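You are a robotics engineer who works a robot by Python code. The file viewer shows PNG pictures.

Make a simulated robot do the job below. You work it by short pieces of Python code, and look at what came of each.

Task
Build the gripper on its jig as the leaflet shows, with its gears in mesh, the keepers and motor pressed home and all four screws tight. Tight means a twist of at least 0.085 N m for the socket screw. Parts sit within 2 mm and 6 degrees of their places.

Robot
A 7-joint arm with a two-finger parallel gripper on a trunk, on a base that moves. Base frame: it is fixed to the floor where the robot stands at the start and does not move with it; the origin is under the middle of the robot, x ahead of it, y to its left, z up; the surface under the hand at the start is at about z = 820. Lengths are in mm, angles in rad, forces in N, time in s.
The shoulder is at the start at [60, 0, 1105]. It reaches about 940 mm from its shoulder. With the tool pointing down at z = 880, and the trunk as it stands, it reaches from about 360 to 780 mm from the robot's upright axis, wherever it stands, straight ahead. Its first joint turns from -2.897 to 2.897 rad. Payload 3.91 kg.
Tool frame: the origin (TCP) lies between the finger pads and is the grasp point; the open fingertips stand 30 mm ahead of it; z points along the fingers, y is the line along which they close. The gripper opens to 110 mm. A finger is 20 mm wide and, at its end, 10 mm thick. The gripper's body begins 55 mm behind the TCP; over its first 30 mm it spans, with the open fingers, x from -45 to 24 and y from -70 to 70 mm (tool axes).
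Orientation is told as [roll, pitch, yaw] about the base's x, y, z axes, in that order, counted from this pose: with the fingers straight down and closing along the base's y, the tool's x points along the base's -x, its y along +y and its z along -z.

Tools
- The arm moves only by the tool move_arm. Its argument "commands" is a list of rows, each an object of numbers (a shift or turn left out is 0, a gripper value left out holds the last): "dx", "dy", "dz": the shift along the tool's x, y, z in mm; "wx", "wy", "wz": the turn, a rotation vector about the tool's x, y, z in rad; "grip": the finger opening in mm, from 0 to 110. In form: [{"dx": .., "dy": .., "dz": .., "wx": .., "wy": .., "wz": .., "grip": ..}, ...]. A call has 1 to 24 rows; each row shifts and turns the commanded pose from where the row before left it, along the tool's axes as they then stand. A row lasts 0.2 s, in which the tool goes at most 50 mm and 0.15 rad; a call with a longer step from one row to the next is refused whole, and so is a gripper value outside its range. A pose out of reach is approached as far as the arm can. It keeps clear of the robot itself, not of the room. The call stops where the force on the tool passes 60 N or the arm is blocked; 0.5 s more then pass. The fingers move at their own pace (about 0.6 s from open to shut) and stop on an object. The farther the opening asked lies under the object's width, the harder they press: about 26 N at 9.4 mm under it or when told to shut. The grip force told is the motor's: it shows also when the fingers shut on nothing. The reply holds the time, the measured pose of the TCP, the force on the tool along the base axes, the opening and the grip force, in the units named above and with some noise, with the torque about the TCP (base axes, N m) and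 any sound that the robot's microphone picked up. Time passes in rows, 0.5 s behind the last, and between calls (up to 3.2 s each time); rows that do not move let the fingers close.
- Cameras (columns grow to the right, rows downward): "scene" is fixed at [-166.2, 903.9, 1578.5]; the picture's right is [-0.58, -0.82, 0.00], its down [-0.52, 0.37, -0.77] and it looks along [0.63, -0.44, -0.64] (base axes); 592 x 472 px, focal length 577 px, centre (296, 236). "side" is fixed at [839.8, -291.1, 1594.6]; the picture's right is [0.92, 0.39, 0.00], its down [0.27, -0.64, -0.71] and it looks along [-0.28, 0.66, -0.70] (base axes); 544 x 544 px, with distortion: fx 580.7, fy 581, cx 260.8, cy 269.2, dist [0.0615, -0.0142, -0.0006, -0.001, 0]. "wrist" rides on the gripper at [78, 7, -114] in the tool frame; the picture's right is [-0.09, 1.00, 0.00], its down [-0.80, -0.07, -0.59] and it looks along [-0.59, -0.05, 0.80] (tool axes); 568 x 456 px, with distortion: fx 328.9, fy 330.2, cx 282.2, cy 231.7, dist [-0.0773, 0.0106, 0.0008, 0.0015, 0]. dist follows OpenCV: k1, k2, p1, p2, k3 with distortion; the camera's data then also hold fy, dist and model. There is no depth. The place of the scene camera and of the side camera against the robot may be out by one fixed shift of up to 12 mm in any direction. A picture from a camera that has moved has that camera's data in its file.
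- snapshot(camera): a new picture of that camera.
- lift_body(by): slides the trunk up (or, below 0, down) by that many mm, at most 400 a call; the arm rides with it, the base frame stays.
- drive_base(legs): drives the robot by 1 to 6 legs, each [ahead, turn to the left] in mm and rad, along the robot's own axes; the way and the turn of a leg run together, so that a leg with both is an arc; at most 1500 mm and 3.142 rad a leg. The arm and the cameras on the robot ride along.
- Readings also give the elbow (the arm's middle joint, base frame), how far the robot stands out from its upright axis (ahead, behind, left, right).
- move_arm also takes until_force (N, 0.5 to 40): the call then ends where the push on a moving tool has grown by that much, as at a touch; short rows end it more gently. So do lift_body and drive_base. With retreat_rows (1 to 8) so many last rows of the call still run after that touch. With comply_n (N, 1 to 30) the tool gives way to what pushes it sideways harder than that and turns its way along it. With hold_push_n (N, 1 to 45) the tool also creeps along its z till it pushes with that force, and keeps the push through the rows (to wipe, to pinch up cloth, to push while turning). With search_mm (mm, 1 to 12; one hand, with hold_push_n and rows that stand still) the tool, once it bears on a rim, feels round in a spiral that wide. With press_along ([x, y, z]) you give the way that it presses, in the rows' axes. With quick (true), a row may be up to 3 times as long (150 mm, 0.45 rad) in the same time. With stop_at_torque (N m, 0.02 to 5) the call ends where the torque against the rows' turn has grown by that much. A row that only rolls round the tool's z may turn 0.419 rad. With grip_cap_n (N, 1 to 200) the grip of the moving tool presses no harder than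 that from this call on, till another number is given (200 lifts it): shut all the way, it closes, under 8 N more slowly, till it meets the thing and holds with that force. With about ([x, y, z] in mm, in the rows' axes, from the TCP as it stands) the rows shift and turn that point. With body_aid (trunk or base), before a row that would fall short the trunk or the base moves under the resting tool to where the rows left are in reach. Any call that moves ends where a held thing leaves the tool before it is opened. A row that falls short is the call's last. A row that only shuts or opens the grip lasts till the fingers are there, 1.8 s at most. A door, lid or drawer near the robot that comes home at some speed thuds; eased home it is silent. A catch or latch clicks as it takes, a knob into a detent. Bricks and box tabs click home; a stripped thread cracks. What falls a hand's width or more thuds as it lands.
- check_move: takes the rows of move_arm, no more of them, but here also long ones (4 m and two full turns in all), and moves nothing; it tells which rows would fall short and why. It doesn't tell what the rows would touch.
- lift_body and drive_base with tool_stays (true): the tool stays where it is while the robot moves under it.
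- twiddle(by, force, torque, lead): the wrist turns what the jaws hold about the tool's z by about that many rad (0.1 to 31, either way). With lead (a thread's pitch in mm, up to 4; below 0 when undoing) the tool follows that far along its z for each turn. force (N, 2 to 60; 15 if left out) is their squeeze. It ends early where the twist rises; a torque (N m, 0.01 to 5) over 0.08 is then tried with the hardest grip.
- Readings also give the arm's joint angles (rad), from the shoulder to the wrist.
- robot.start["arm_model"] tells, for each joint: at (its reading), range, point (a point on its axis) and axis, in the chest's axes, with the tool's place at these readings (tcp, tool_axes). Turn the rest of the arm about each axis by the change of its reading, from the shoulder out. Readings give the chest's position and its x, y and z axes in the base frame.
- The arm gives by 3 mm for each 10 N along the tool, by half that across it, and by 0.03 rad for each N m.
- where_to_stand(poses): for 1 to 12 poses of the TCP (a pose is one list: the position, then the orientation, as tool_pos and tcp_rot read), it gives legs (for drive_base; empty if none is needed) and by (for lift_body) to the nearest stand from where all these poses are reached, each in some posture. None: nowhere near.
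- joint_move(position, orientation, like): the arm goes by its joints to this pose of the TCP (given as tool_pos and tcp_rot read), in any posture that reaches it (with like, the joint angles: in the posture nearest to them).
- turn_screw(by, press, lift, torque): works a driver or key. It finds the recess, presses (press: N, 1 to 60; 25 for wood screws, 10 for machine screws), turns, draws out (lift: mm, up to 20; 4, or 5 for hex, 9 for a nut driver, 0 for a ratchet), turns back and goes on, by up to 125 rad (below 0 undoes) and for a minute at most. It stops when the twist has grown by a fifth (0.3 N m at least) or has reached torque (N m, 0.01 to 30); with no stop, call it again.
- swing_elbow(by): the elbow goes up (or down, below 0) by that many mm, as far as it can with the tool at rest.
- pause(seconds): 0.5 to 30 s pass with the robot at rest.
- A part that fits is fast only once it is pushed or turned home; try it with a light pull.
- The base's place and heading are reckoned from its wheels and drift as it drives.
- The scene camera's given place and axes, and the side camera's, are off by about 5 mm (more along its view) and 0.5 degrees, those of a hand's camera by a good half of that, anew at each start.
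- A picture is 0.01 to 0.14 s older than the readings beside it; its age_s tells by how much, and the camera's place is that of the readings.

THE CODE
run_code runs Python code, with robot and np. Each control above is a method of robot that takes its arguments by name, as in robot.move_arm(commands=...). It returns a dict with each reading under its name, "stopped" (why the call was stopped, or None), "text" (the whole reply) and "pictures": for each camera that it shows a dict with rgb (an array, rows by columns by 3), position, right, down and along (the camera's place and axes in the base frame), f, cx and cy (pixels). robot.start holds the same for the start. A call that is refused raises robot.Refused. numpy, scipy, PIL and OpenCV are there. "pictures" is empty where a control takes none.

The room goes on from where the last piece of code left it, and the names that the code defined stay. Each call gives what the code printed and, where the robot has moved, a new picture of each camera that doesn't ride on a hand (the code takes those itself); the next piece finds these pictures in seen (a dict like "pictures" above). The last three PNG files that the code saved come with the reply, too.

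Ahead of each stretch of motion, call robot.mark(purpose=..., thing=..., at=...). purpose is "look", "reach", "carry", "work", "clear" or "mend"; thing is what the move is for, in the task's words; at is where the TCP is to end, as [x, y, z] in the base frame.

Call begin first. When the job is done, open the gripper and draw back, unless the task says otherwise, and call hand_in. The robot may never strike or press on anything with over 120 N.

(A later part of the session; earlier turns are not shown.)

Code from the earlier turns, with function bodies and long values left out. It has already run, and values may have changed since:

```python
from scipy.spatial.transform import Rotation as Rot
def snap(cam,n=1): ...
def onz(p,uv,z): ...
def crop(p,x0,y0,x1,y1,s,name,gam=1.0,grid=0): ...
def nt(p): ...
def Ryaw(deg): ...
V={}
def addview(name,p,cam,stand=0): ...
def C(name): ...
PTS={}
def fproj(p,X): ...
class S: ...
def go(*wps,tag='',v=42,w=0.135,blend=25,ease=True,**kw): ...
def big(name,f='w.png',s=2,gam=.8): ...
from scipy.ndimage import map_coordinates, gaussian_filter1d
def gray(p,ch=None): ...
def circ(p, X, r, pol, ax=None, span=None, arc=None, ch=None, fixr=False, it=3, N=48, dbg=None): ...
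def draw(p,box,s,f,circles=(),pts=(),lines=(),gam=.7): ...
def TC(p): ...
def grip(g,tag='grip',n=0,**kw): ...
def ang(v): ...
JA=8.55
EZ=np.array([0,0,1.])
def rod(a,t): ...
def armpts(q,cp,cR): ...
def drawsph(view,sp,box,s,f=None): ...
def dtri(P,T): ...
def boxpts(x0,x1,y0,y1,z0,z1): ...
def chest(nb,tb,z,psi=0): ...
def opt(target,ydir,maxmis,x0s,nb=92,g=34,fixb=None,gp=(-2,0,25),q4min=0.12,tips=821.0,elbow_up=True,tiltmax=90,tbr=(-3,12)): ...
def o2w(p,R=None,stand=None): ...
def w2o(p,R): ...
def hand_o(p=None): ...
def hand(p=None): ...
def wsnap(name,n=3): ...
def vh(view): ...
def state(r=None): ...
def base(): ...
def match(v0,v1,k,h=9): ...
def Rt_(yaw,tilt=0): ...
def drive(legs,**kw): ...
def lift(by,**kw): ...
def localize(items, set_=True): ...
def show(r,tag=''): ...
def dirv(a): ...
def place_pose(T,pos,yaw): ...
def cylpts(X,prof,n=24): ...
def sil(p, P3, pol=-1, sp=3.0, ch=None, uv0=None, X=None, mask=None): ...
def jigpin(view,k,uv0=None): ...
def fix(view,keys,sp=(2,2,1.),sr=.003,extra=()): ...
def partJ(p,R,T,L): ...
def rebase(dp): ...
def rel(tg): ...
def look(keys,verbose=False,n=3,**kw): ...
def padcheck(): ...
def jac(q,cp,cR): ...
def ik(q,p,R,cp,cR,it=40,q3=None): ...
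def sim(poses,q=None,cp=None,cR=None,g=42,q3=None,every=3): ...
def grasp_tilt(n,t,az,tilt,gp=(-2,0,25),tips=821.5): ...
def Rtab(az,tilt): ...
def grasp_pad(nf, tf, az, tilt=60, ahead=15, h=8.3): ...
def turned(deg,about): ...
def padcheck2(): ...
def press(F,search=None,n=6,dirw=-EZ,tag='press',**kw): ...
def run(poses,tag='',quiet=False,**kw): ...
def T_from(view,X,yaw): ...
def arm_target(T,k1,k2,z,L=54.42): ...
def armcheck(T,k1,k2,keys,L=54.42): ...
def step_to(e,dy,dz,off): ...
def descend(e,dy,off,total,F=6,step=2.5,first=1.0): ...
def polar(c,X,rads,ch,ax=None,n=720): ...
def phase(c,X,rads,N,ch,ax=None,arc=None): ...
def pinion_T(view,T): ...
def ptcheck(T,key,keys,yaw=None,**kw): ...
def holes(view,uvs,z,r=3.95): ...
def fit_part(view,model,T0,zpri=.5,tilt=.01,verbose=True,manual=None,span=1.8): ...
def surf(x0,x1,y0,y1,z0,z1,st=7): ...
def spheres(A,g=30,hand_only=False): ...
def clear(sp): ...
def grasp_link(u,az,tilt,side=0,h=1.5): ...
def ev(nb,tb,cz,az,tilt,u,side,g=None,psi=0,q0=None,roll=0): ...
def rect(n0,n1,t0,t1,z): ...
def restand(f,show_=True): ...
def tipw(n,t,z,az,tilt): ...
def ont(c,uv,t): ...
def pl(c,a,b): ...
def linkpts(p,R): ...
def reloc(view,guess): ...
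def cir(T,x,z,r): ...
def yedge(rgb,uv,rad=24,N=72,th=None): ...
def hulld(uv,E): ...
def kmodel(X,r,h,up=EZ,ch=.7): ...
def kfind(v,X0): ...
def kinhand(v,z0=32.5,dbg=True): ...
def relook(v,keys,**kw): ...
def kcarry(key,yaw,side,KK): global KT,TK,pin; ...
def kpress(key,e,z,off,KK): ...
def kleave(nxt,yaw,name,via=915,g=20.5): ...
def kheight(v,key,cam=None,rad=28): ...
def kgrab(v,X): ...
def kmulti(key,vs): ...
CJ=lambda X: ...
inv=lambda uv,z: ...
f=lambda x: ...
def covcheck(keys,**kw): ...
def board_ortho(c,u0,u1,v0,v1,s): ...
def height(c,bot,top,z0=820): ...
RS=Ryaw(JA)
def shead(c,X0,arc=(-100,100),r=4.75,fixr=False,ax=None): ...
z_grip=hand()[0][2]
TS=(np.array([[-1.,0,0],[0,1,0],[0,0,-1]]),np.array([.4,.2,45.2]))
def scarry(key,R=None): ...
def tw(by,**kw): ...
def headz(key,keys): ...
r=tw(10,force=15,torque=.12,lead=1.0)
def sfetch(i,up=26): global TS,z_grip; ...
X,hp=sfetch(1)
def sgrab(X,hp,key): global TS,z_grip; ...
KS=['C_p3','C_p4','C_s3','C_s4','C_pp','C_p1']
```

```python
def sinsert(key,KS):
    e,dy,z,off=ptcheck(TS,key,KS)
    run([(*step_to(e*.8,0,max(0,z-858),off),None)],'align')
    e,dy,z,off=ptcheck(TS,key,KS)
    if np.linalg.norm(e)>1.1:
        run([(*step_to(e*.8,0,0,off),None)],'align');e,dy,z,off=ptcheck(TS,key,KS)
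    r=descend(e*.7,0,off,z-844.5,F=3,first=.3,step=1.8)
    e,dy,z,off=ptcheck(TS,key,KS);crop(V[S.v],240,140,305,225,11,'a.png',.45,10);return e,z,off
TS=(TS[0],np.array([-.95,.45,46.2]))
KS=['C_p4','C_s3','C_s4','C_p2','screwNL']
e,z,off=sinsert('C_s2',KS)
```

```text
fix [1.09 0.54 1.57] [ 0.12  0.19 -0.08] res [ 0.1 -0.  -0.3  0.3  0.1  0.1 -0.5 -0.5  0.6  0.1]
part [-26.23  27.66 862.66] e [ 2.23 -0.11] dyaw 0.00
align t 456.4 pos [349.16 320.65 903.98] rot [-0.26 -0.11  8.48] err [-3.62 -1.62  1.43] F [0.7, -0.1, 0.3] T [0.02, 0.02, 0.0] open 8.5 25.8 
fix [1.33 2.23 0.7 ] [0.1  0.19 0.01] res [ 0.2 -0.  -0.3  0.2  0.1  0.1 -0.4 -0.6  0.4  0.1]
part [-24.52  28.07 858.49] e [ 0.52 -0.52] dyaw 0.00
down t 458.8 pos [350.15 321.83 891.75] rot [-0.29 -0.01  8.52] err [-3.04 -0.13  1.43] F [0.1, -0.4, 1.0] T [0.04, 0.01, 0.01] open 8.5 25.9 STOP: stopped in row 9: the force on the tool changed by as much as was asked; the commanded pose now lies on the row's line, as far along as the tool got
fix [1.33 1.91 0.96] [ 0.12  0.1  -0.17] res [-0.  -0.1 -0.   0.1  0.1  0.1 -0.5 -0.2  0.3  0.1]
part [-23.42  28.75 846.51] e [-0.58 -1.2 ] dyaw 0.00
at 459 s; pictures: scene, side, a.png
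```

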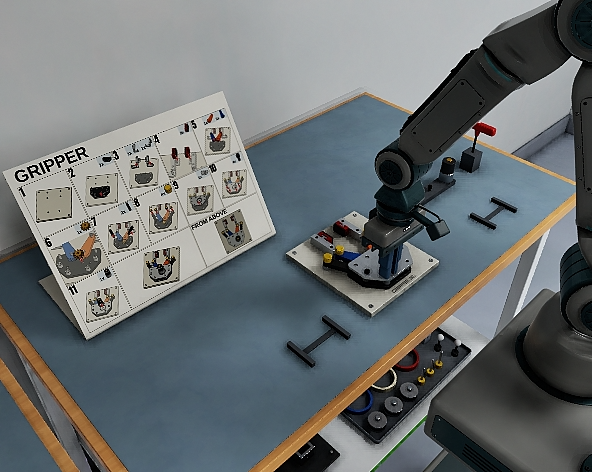

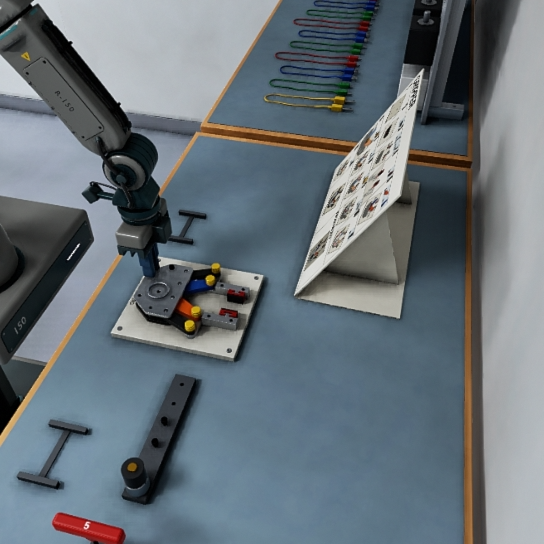

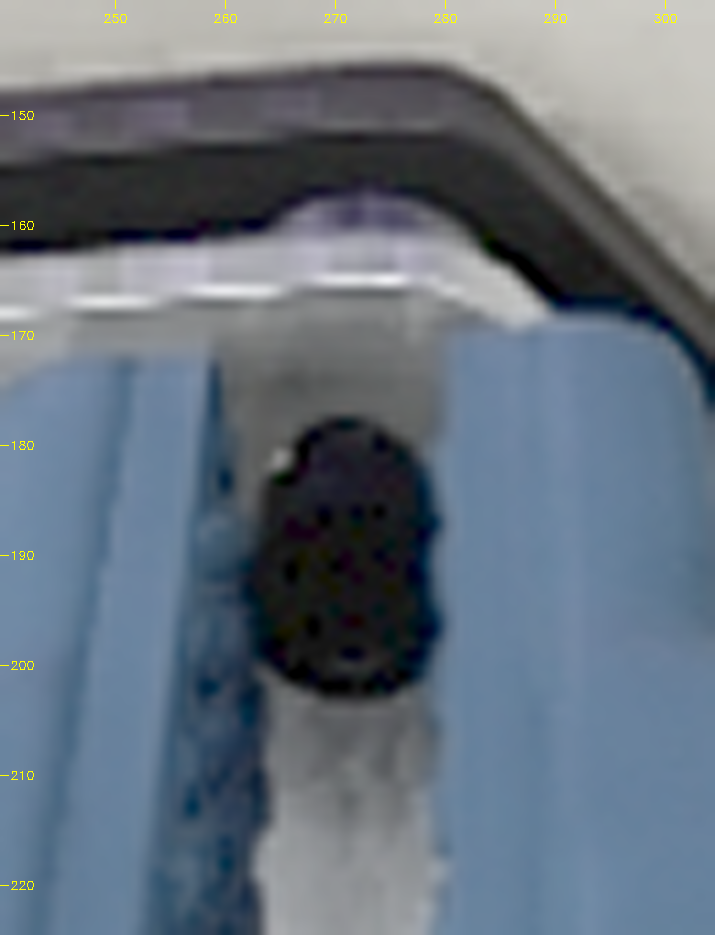

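```python
def sstart(key,ang_=2.0):
    robot.mark(purpose='work',thing='socket screw',at=[float(x) for x in S.p])
    hp,hR=V[S.v]['fixhand'];ab=hR.T@(PTS[key]-hp);ab[2]=0;ab=np.clip(ab,-1.5,1.5);n=5
    try:r=robot.move_arm(commands=[dict(wz=ang_/n,dz=ang_/n/6.28)]*n,about=[float(x) for x in ab]);dz=ang_/6.28
    except robot.Refused as ex:
        print('refused',ex);r=robot.move_arm(commands=[dict(wz=ang_/n)]*n,about=[float(x) for x in ab]);dz=0
    S.last=r;c=S.p+S.R@ab;S.R=S.R@rod(EZ,ang_);S.p=c-S.R@ab+S.R@[0,0,dz];show(r,'start')
    robot.mark(purpose='clear',thing='socket screw',at=[float(x) for x in S.p+[0,0,25]])
    grip(17)
sstart('C_s2')
X,hp=sfetch(2);base()
```

```text
start t 460.3 pos [352.   320.65 893.05] rot [   0.06   -0.04 -106.16] err [-2.51 -0.73  3.05] F [-6.0, 0.8, 4.2] T [0.04, 0.18, 0.0] open 8.5 25.9 
grip t 461.2 pos [352.66 321.14 891.95] rot [   0.03    0.03 -106.42] err [-1.84 -0.24  1.95] F [-0.1, 0.1, 0.4] T [-0.03, -0.01, 0.0] open 17.6 0.0 
   > mean force: [-0.7, 0.27, -0.19]
 t 465.9 pos [517.39  77.63 885.25] rot [-0.07 -0.1   8.82] err [-1.26  1.47  1.25] F [0.2, 0.1, -0.4] T [0.01, 0.0, -0.01] open 22.5 0.1 
2 [-0.7  -2.36  0.  ] 0.042171562049048775
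3 [-0.39 -2.26  0.  ] 0.030350846779435354
hole 0 [-1.23 -2.28  0.  ] 3.240031088769348 0.05492629250159403
hole 1 [-1.04 -2.3   0.  ] 3.249390111246873 0.035304748391948845
base n,t [ 19.15 199.92] z 1010.7 heading 0.330486976257216 q [ 0.21  0.53 -0.28  1.88  0.21  0.76 -0.6 ]
at 466 s; pictures: scene, side, a.png
```

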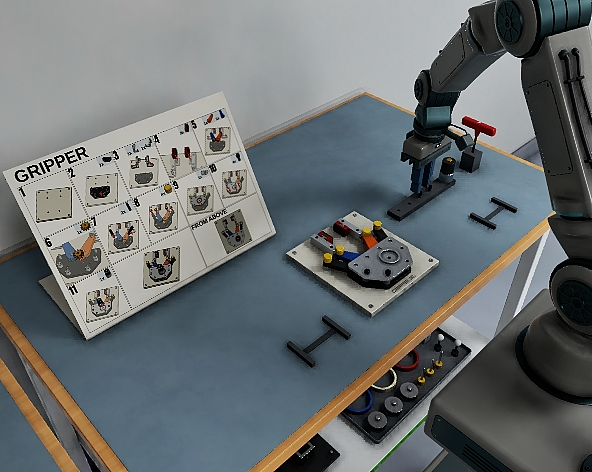

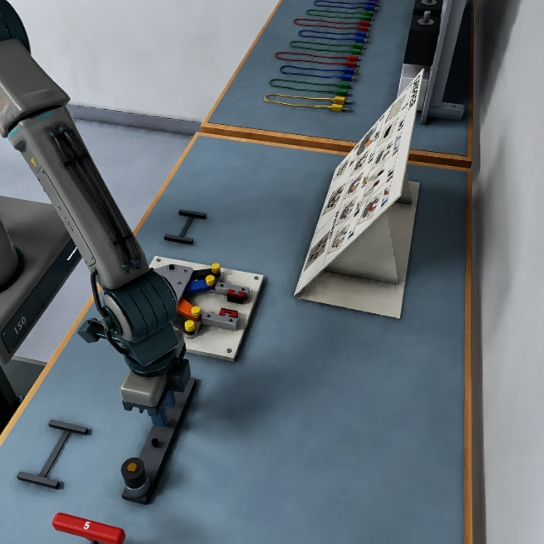

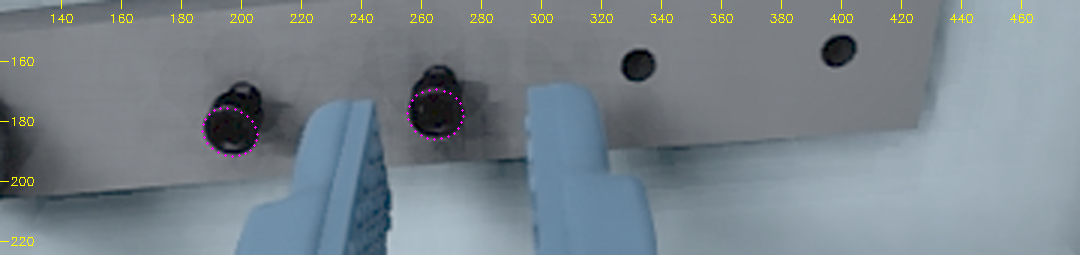

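```python
sgrab(X+[0,0,.6],hp,'C_s3')
scarry('C_s3')
KS=['C_s4','C_p4','C_p1','C_p2','screwNL','screwNR']
e,dy,z,off=ptcheck(TS,'C_s3',KS);big(S.v)
```

```text
dn t 466.9 pos [517.68  74.28 870.65] rot [-0.04 -0.18  8.73] err [-1.52  1.96  2.79] F [-0.3, -1.2, -0.8] T [-0.01, 0.02, 0.04] open 22.5 0.1 
grip t 467.4 pos [517.77  74.28 870.44] rot [-0.05 -0.17  8.74] err [-1.43  1.96  2.59] F [0.3, -0.7, 0.5] T [0.01, -0.01, -0.01] open 8.2 25.8 
   > mean force: [0.04, 0.28, -0.16]
lift t 468.6 pos [518.39  73.55 893.02] rot [-0.1  -0.22  8.77] err [-0.81  1.23  1.16] F [-0.5, -0.1, 0.0] T [0.0, -0.01, 0.0] open 8.2 25.8 
zt 27.1 v 169.49999999999946 202.49999999999758 273.6000000000024 tip [-1.18  0.77 47.54] head [-1.2  -0.7  27.54]
 t 470.7 pos [356.95 267.72 907.39] rot [-0.04 -0.21  8.71] err [-2.2   0.83 -1.15] F [0.8, 0.3, 0.0] T [0.01, 0.02, 0.0] open 8.2 26.4 
   C_p4 [ 1.06 -1.99  0.  ] r 3.25 res 0.16 DROPPED
fix [0.26 1.19 2.35] [-0.08  0.21 -0.07] res [ 0.1  0.6 -0.  -0.6 -0.1 -0.4  0.3  0.5 -0.3 -0.1]
part [-25.64 -25.94 862.2 ] e [ 1.64 -2.21] dyaw 0.00
at 471 s; pictures: scene, side, a.png, w.png
```

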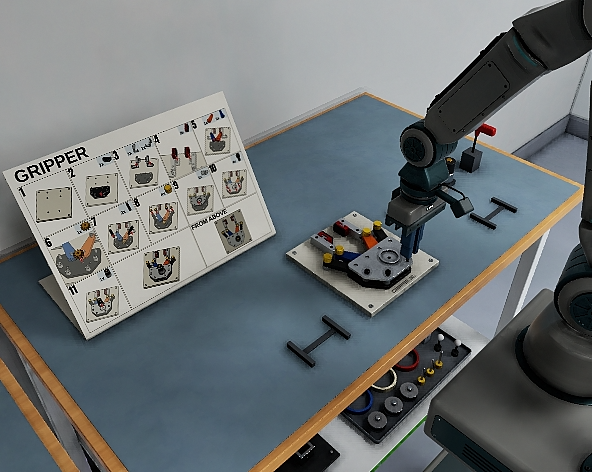

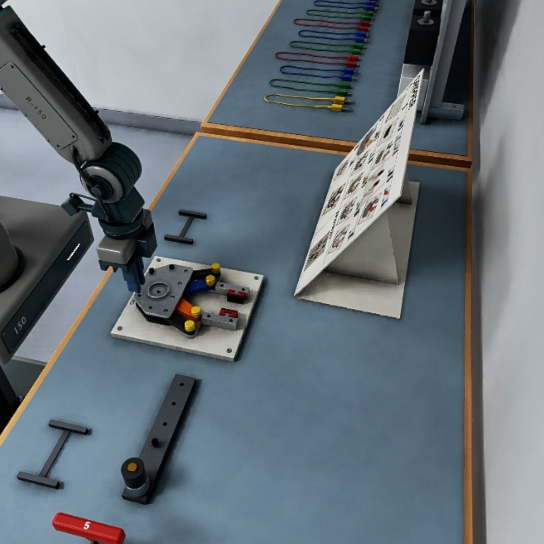

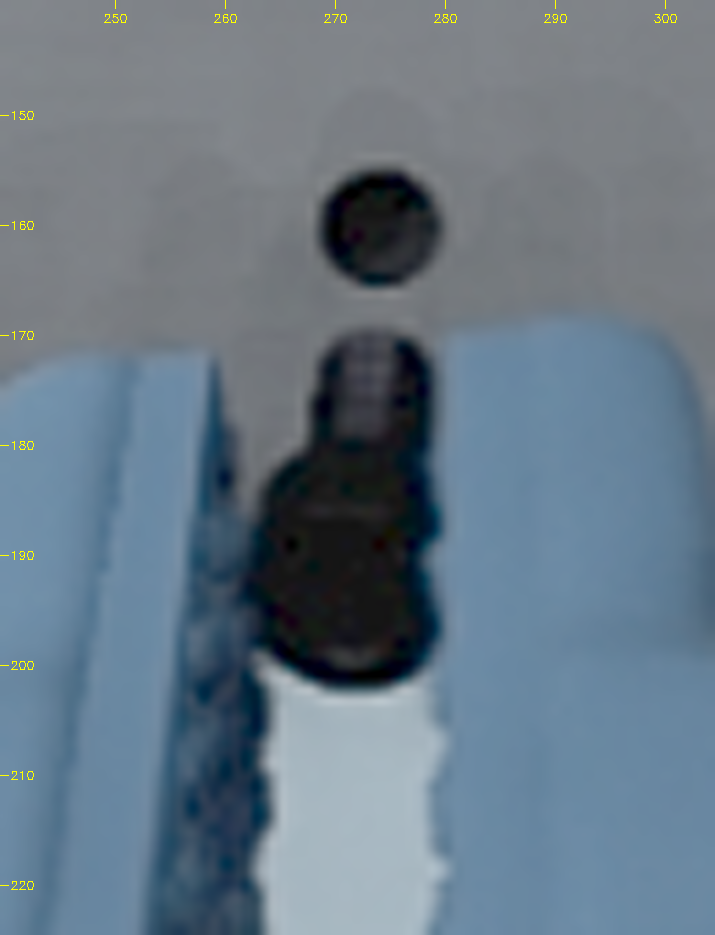

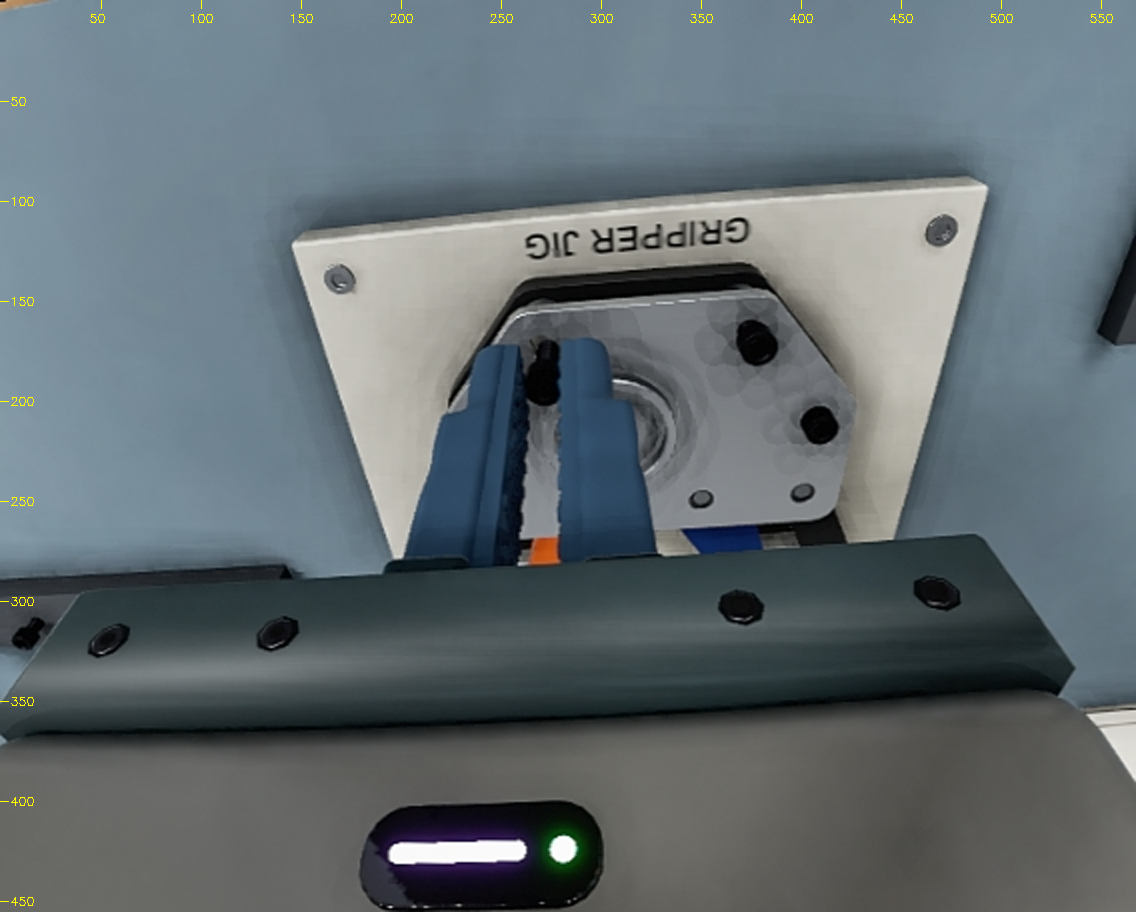

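```python
TS=(TS[0],np.array([-.8,.6,46.8]))
KS=['C_p1','C_p2','screwNL','screwNR']
e,z,off=sinsert('C_s3',KS)
```

```text
fix [0.13 1.06 2.2 ] [-0.01  0.17 -0.07] res [ 0.  -0.4  0.  -0.3  0.4  0.6 -0.4  0.2]
part [-26.12 -26.16 862.79] e [ 2.12 -1.99] dyaw 0.00
align t 471.4 pos [359.22 266.14 904.65] rot [-0.04 -0.18  8.71] err [-1.84  0.57  0.91] F [0.3, 0.0, 0.6] T [0.0, 0.04, 0.02] open 8.2 26.2 
fix [0.43 1.24 0.65] [ 0.01  0.21 -0.14] res [-0.  -0.4 -0.  -0.4  0.4  0.7 -0.3  0.2]
part [-23.83 -27.91 858.5 ] e [-0.17 -0.24] dyaw 0.00
down t 472.4 pos [359.37 266.25 904.12] rot [-0.07 -0.16  8.76] err [-1.61  0.87  0.91] F [-0.9, 0.1, -0.2] T [-0.02, 0.01, 0.0] open 8.2 25.9 STOP: stopped in row 3: the force on the tool changed by as much as was asked; the commanded pose now lies on the row's line, as far along as the tool got
fix [0.41 1.75 0.88] [ 0.02  0.19 -0.15] res [-0.  -0.4 -0.  -0.4  0.3  0.7 -0.3  0.1]
part [-23.63 -27.33 858.2 ] e [-0.37 -0.82] dyaw 0.00
at 472 s; pictures: scene, side, a.png
```

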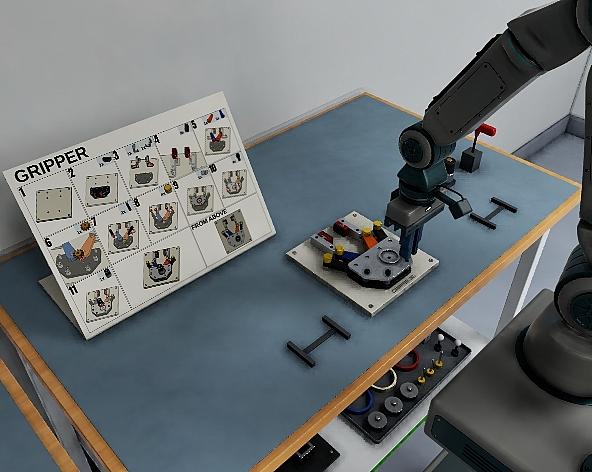

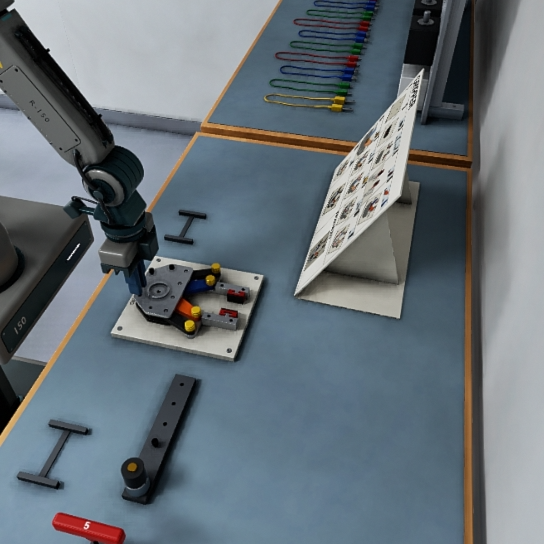

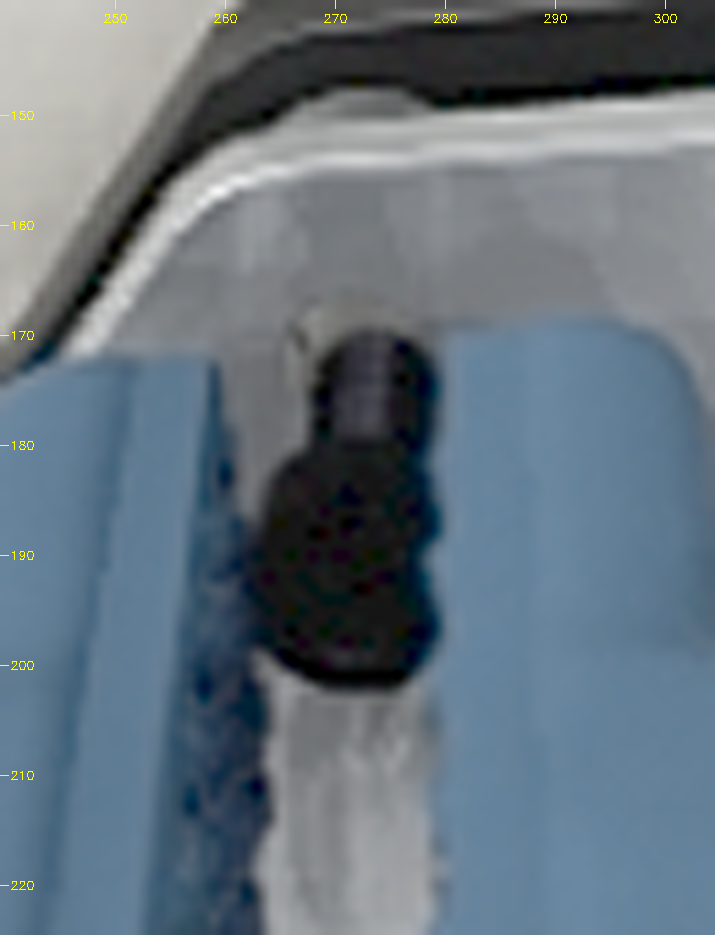

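```python
r=descend(np.array([-.8,-.95]),0,off,z-844.5,F=3,first=0,step=1.6)
e,dy,z,off=ptcheck(TS,'C_s3',KS);crop(V[S.v],240,140,305,225,11,'a.png',.45,10)
```

```text
down t 474.9 pos [359.13 266.04 893.63] rot [ 0.02 -0.1   8.78] err [-1.19  1.71  0.91] F [-0.6, 0.5, -0.4] T [0.02, 0.03, 0.01] open 8.2 26.3 STOP: stopped in row 10: the force on the tool changed by as much as was asked; the commanded pose now lies on the row's line, as far along as the tool got
fix [0.44 1.01 1.08] [ 0.22  0.21 -0.15] res [-0.4  0.1 -0.1 -0.4  0.5  0.1 -0.   0.1]
part [-24.   -28.02 847.91] e [ 0.   -0.13] dyaw 0.00
at 475 s; pictures: scene, side, a.png
```

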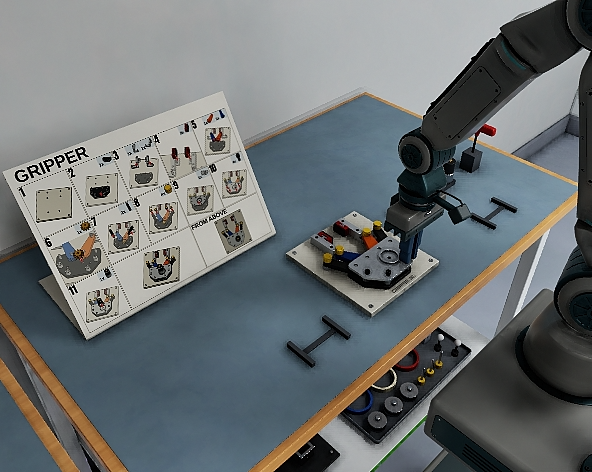

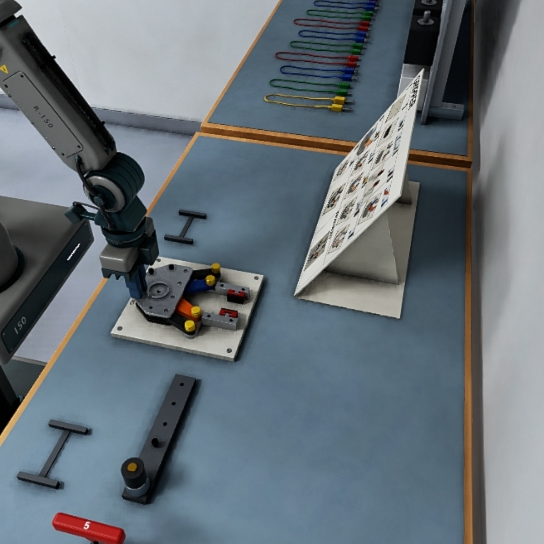

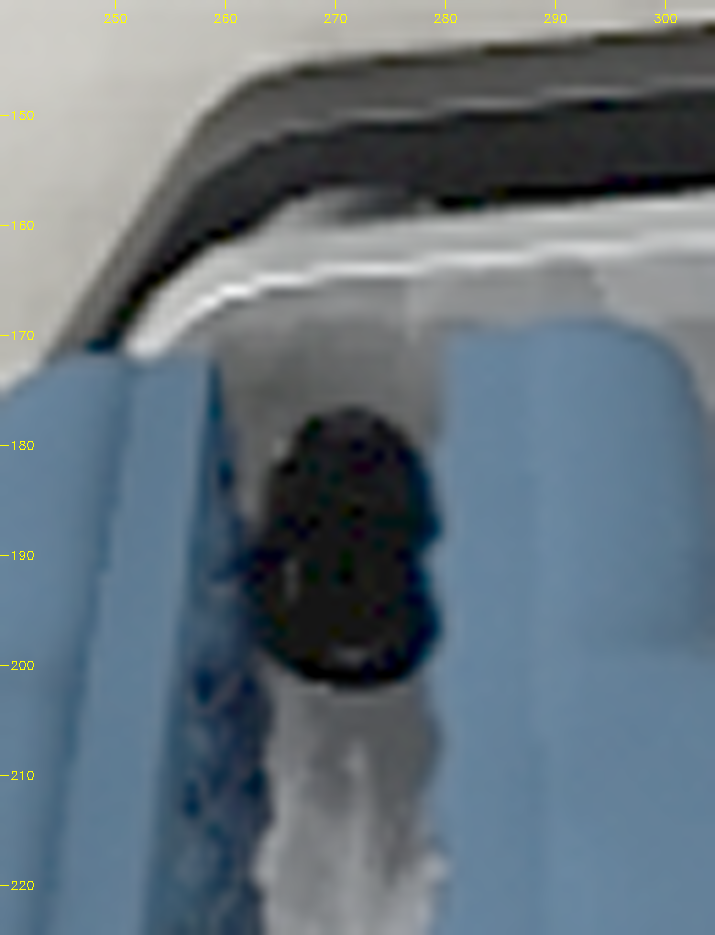

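```python
sstart('C_s3')
X,hp=sfetch(3);base();big('sa')
```

```text
start t 476.3 pos [359.96 266.03 892.16] rot [   0.07   -0.2  -105.76] err [-0.81  0.19 -0.24] F [0.1, -0.7, -0.4] T [-0.02, -0.01, 0.04] open 8.2 25.7 
grip t 476.8 pos [360.08 266.09 892.08] rot [   0.09   -0.22 -105.75] err [-0.69  0.25 -0.32] F [-0.3, 0.7, -0.5] T [-0.01, -0.01, 0.02] open 17.6 0.2 
   > mean force: [0.31, -0.4, 0.13]
 t 480.8 pos [522.94  42.29 884.91] rot [-0.01 -0.    8.75] err [-1.03  1.54  0.91] F [0.0, 0.4, 0.0] T [-0.03, 0.01, -0.01] open 22.4 0.1 
3 [-0.83 -1.27  0.  ] 0.08251228311771647
hole 0 [-1.39 -1.93  0.  ] 3.2005182653416955 0.04487324997126056
hole 1 [-1.23 -1.76  0.  ] 3.2062405637910913 0.048169093877048846
hole 2 [-1.12 -1.49  0.  ] 3.210720968971498 0.04157085273057859
base n,t [ 19.05 199.93] z 1010.7 heading 0.330486976257216 q [ 0.35  0.56 -0.19  1.81  0.15  0.78 -0.61]
at 481 s; pictures: scene, side, a.png, w.png
```

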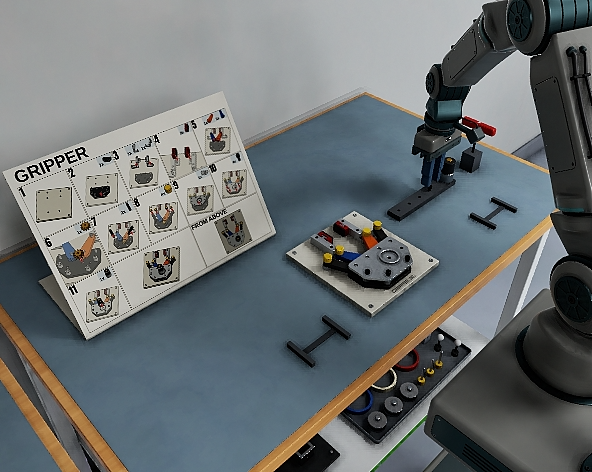

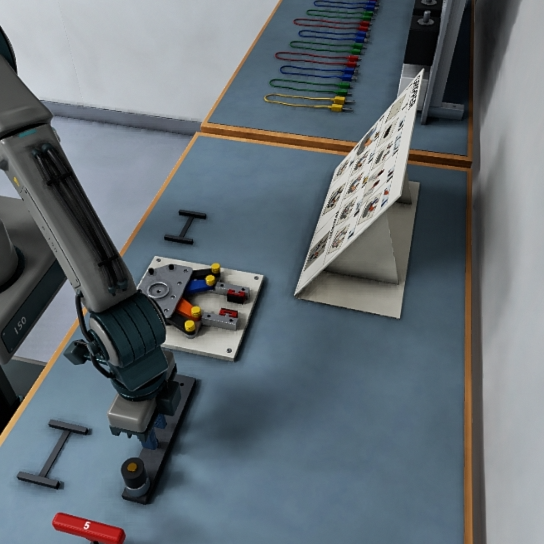

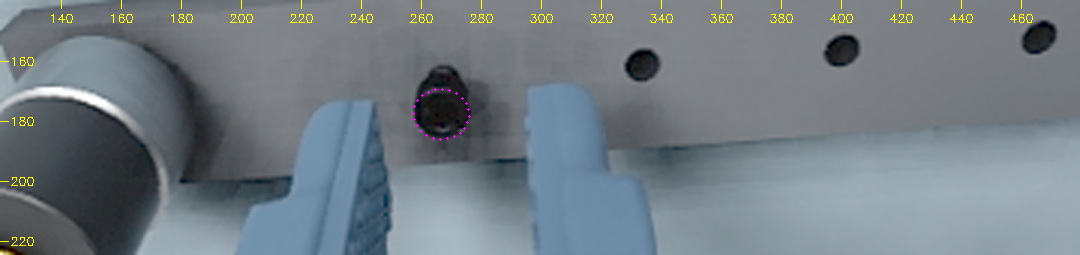

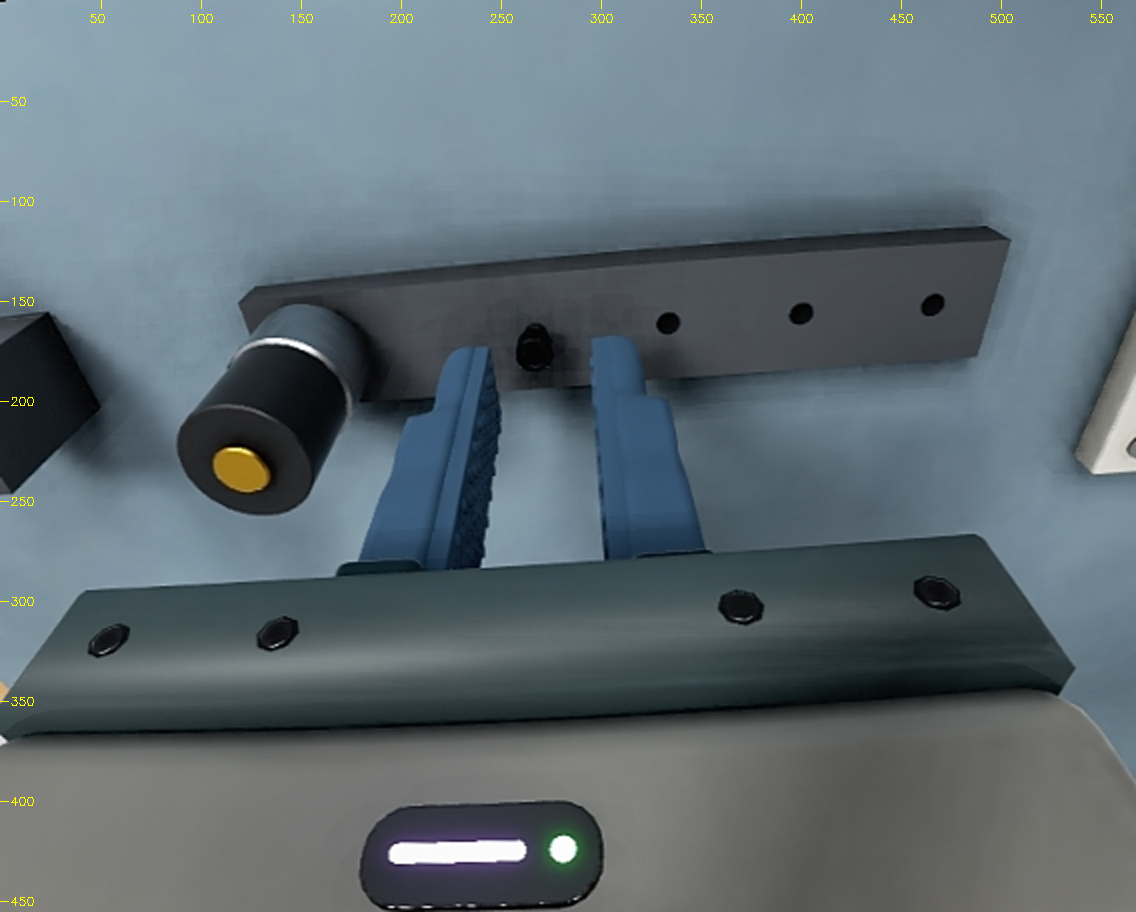

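```python
V['mot0']=V['sa']
sgrab(X,hp,'C_s4')
scarry('C_s4')
KS=['C_p1','C_p2','C_pp','screwNL','screwNR']
e,dy,z,off=ptcheck(TS,'C_s4',KS);big(S.v)
```

```text
dn t 481.7 pos [524.21  40.74 869.24] rot [ 0.   -0.03  8.61] err [0.05 2.8  1.64] F [-0.3, 0.5, 0.2] T [0.01, -0.01, -0.02] open 22.4 0.0 
grip t 482.2 pos [524.22  40.75 869.14] rot [ 0.   -0.03  8.61] err [0.05 2.81 1.55] F [0.0, 0.3, 0.6] T [0.01, 0.0, -0.01] open 8.3 26.0 
   > mean force: [0.35, 0.17, -0.04]
lift t 483.2 pos [524.23  40.43 893.75] rot [-0.11 -0.02  8.68] err [0.07 2.49 2.15] F [0.3, 0.3, -0.7] T [0.0, -0.01, -0.01] open 8.3 26.1 
zt 25.8 v 167.39999999999958 200.3999999999977 271.50000000000193 tip [ 0.72 -0.1  46.24] head [ 0.75 -0.47 26.24]
 t 485.3 pos [393.44 253.37 909.25] rot [-0.04 -0.11  8.71] err [-0.29  2.59  2.01] F [-0.1, -0.3, -0.2] T [0.02, 0.02, -0.03] open 8.3 26.0 
fix [0.09 0.26 1.26] [ 0.11  0.18 -0.26] res [-0.5  0.3 -0.3 -0.2  0.6 -0.3  0.3  0.  -0.2  0.2]
part [  6.09 -47.18 864.27] e [-0.19 -2.92] dyaw 0.00
at 485 s; pictures: scene, side, a.png, w.png
```

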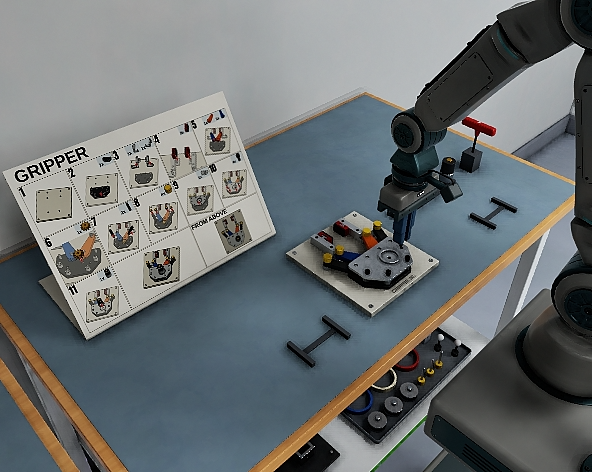

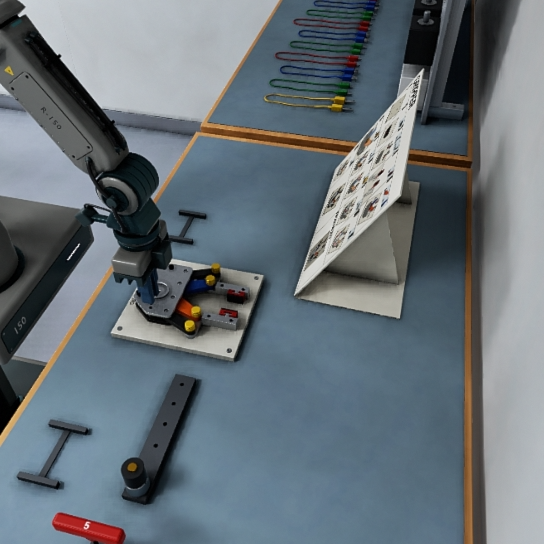

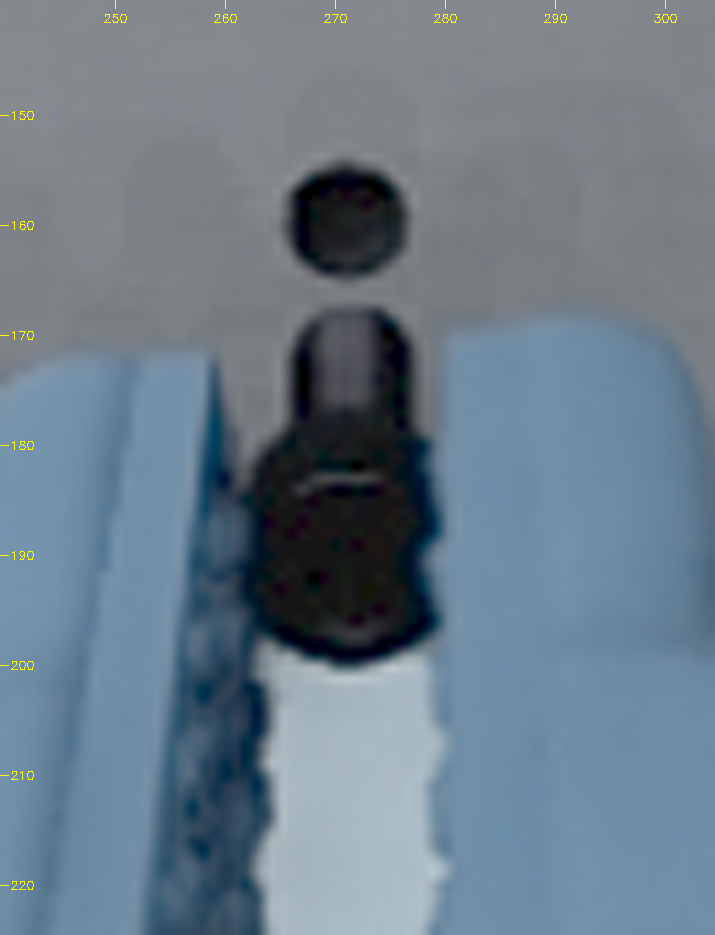

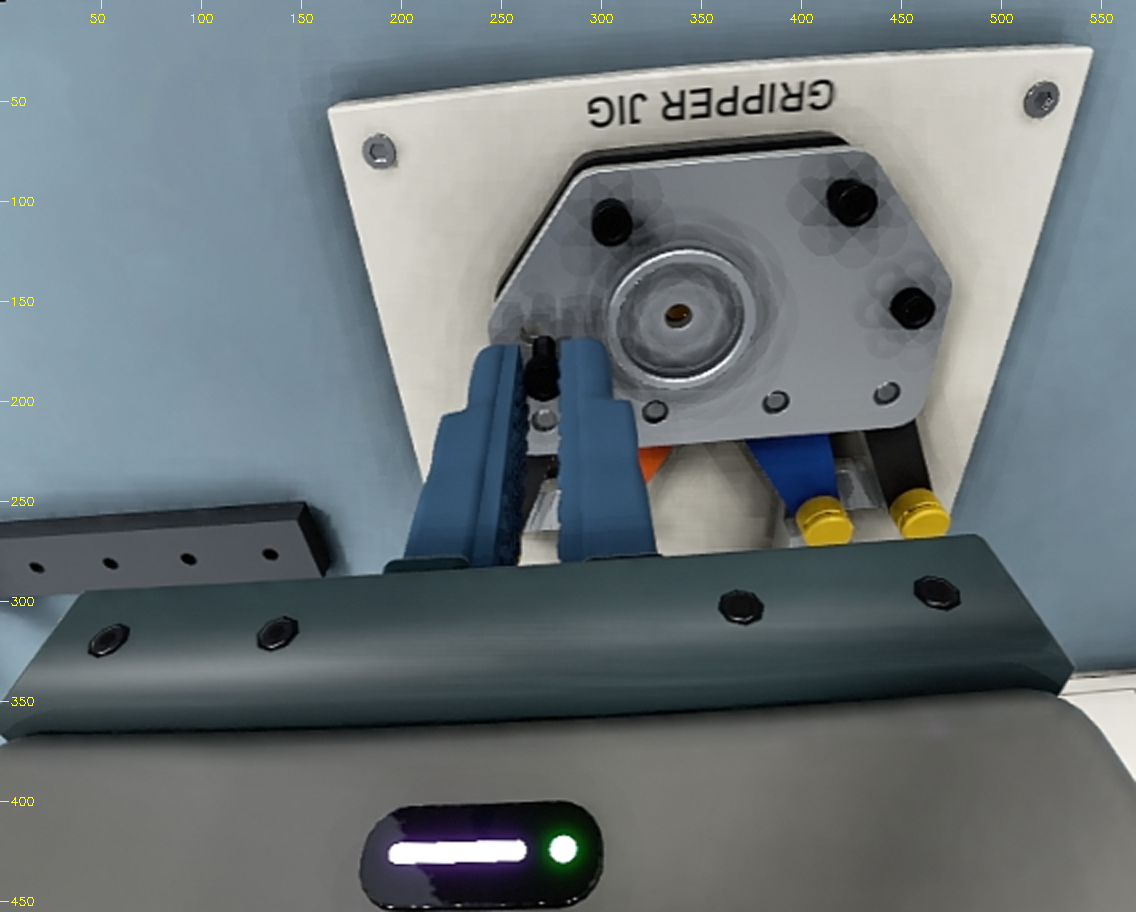

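```python
KS=['C_p1','C_p2','C_p3','C_p4','C_pp','screwNR']
e,z,off=sinsert('C_s4',KS)
```

```text
fix [0.13 0.56 0.76] [-0.02  0.1  -0.29] res [-0.2  0.7 -0.2  0.2  0.3 -0.3  0.2 -0.5  0.5 -0.  -0.7  0.1]
part [  6.22 -46.99 863.77] e [-0.32 -3.11] dyaw 0.00
align t 485.9 pos [395.15 248.9  904.45] rot [-0.01 -0.04  8.7 ] err [1.3  0.62 2.98] F [0.2, -0.3, 0.2] T [-0.01, 0.0, -0.03] open 8.3 25.6 
fix [-1.63  2.06  0.46] [ 0.01  0.02 -0.32] res [-0.3  0.4  0.   0.1  0.6 -0.5 -5.1  0.   0.7 -0.1 -0.1  0.1]
part [  5.74 -49.89 858.67] e [ 0.16 -0.21] dyaw 0.00
down t 488.1 pos [392.65 250.14 893.37] rot [-0.04 -0.04  8.79] err [-1.33  1.99  2.98] F [-0.8, -0.3, 0.2] T [0.02, -0.01, -0.01] open 8.3 26.3 STOP: stopped in row 9: the force on the tool changed by as much as was asked; the commanded pose now lies on the row's line, as far along as the tool got
fix [0.6  0.79 0.59] [-0.07  0.15 -0.21] res [-0.2  0.1 -0.1  0.1  0.3  0.2  0.8 -0.7 -0.1  0.3 -0.4 -0.2]
part [  5.37 -49.95 847.72] e [ 0.53 -0.15] dyaw 0.00
at 488 s; pictures: scene, side, a.png
```

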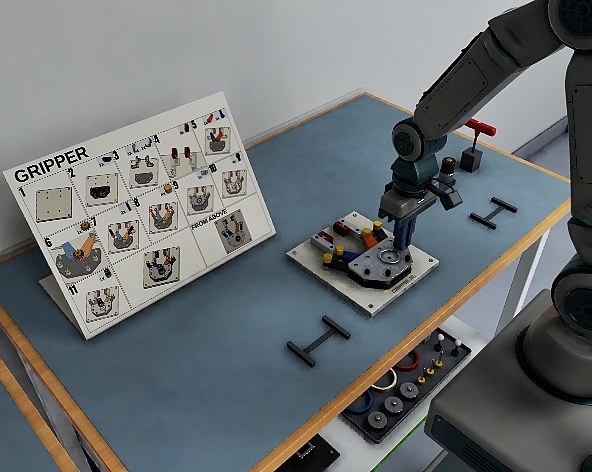

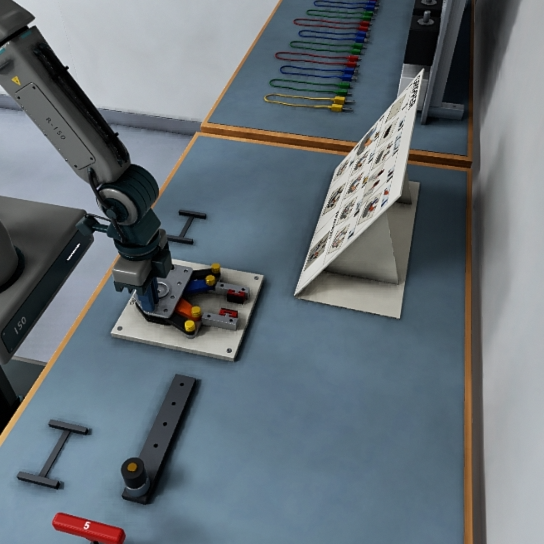

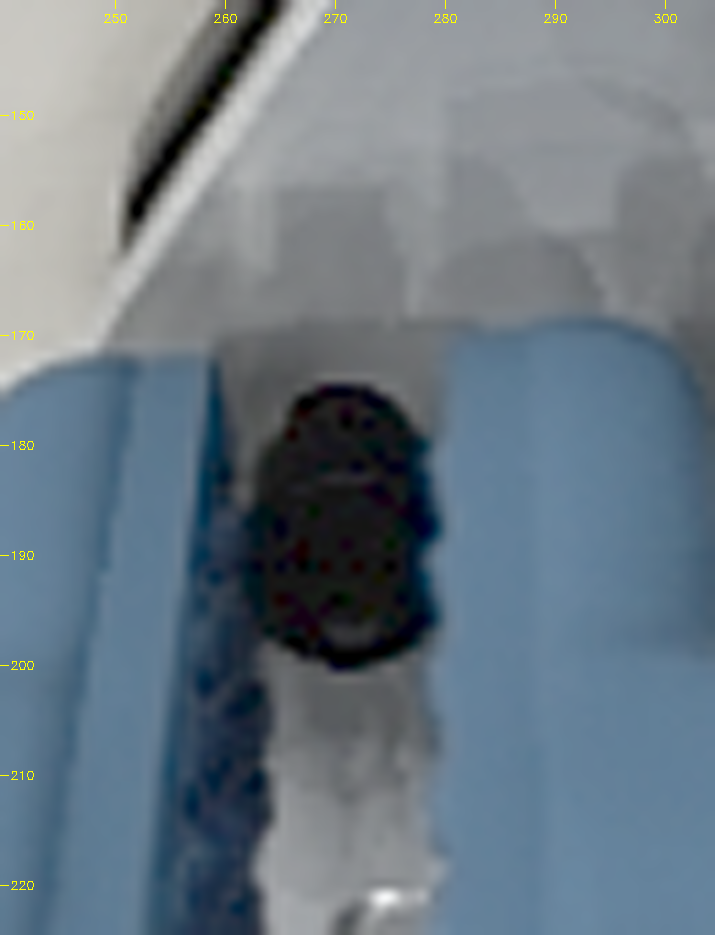

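```python
p=snap('scene',8);addview('sceneK',p,'scene');crop(p,435,105,510,185,11,'a.png',.6,10)
p=snap('side',8);addview('sideK',p,'side');crop(p,40,495,140,544,10,'b.png',.7,10)
print(PTS['key'],nt(PTS['key']))
for v in V:
    if V[v]['cam']=='wrist':
        c=C(v);d=(PTS['key']-c['position'])@c['along']
        if d>50:
            uv=fproj(c,PTS['key'][None])[0]
            if 0<uv[0]<568 and 0<uv[1]<300 and np.linalg.norm(PTS['key']-c['position'])<1.6*d:print(v,uv,d)
```

```text
[ 547.42 -118.9   941.81] [ 523.66 -198.97]
W0 [115.29 198.37] 293.3415324957751
at 488 s; pictures: a.png, b.png
```

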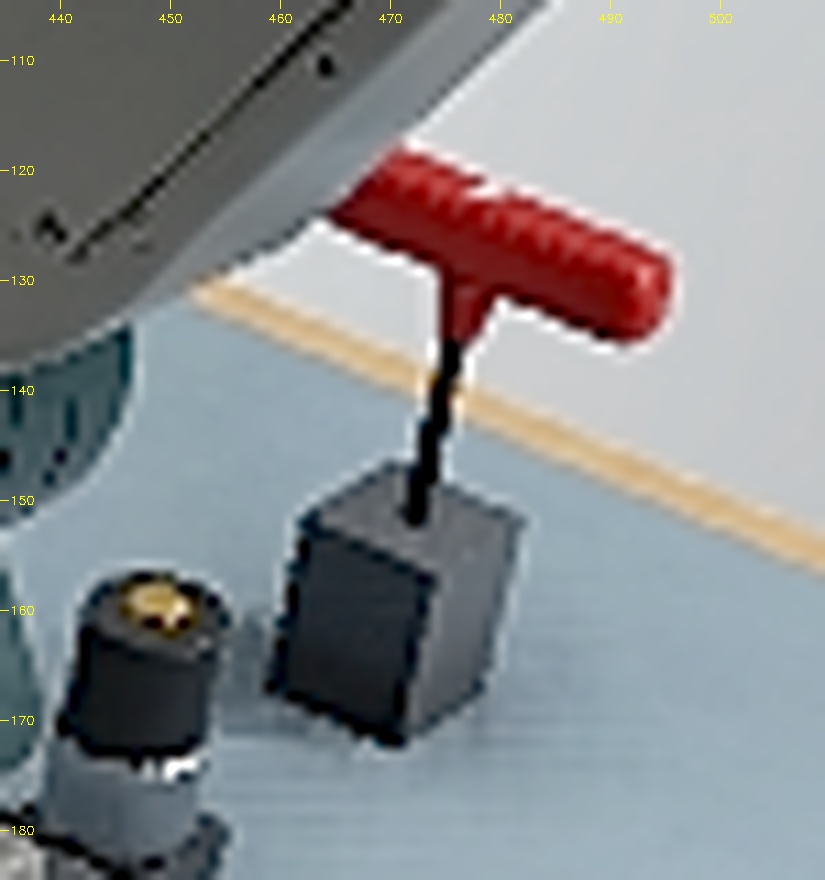

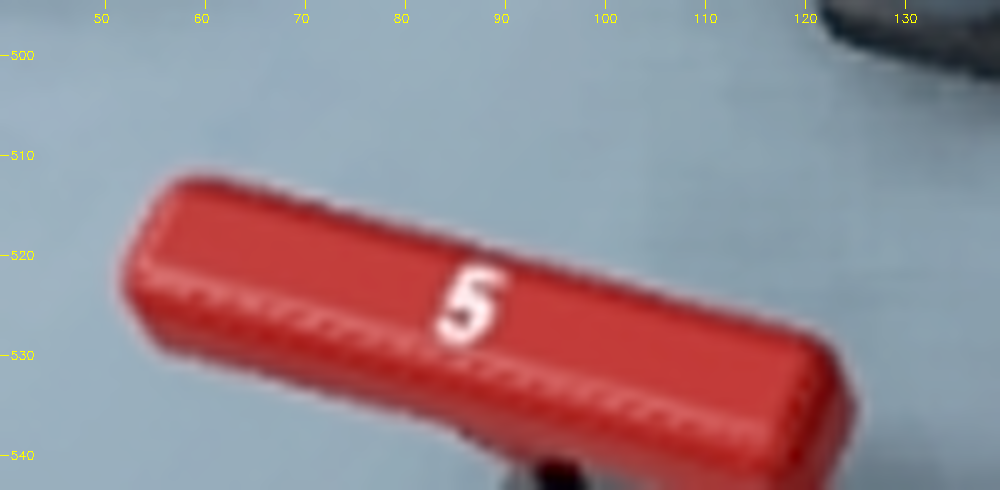

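```python
sstart('C_s4')
k=PTS['key'];robot.mark(purpose='reach',thing='hex key',at=[float(k[0]),float(k[1]),928.])
S.p=S.p+(hand()[0]-S.p)*.7
d=(k-S.p)*[1,1,0];d/=np.linalg.norm(d)
go((S.p+[0,0,26],None,None),(np.r_[(k-110*d)[:2],995],Ryaw(JA-20),38),(np.r_[k[:2],990],RS,None),v=42,w=.145,blend=40)
wsnap('key1',4);big('key1');base()
```

```text
start t 489.7 pos [392.68 249.   893.49] rot [  -0.1     0.01 -106.06] err [-1.35  1.42  3.42] F [-4.4, -1.3, 1.0] T [-0.05, 0.14, 0.02] open 8.3 26.6 
grip t 491.2 pos [393.23 247.63 893.19] rot [  -0.04   -0.06 -105.85] err [-0.79  0.04  3.12] F [-0.4, 0.2, 0.1] T [0.01, -0.03, -0.01] open 17.4 0.0 
   > mean force: [-0.47, 0.0, 0.11]
 t 495.0 pos [ 549.65 -116.96  992.28] rot [-0.11 -0.12  8.66] err [2.22 1.94 2.28] F [-0.1, -0.1, 0.0] T [0.01, 0.0, 0.0] open 38.5 0.0 
base n,t [ 19.03 199.83] z 1010.7 heading 0.32481507835770174 q [ 0.58  0.65 -0.26  1.31  0.17  1.2  -0.84]
at 495 s; pictures: scene, side, w.png
```

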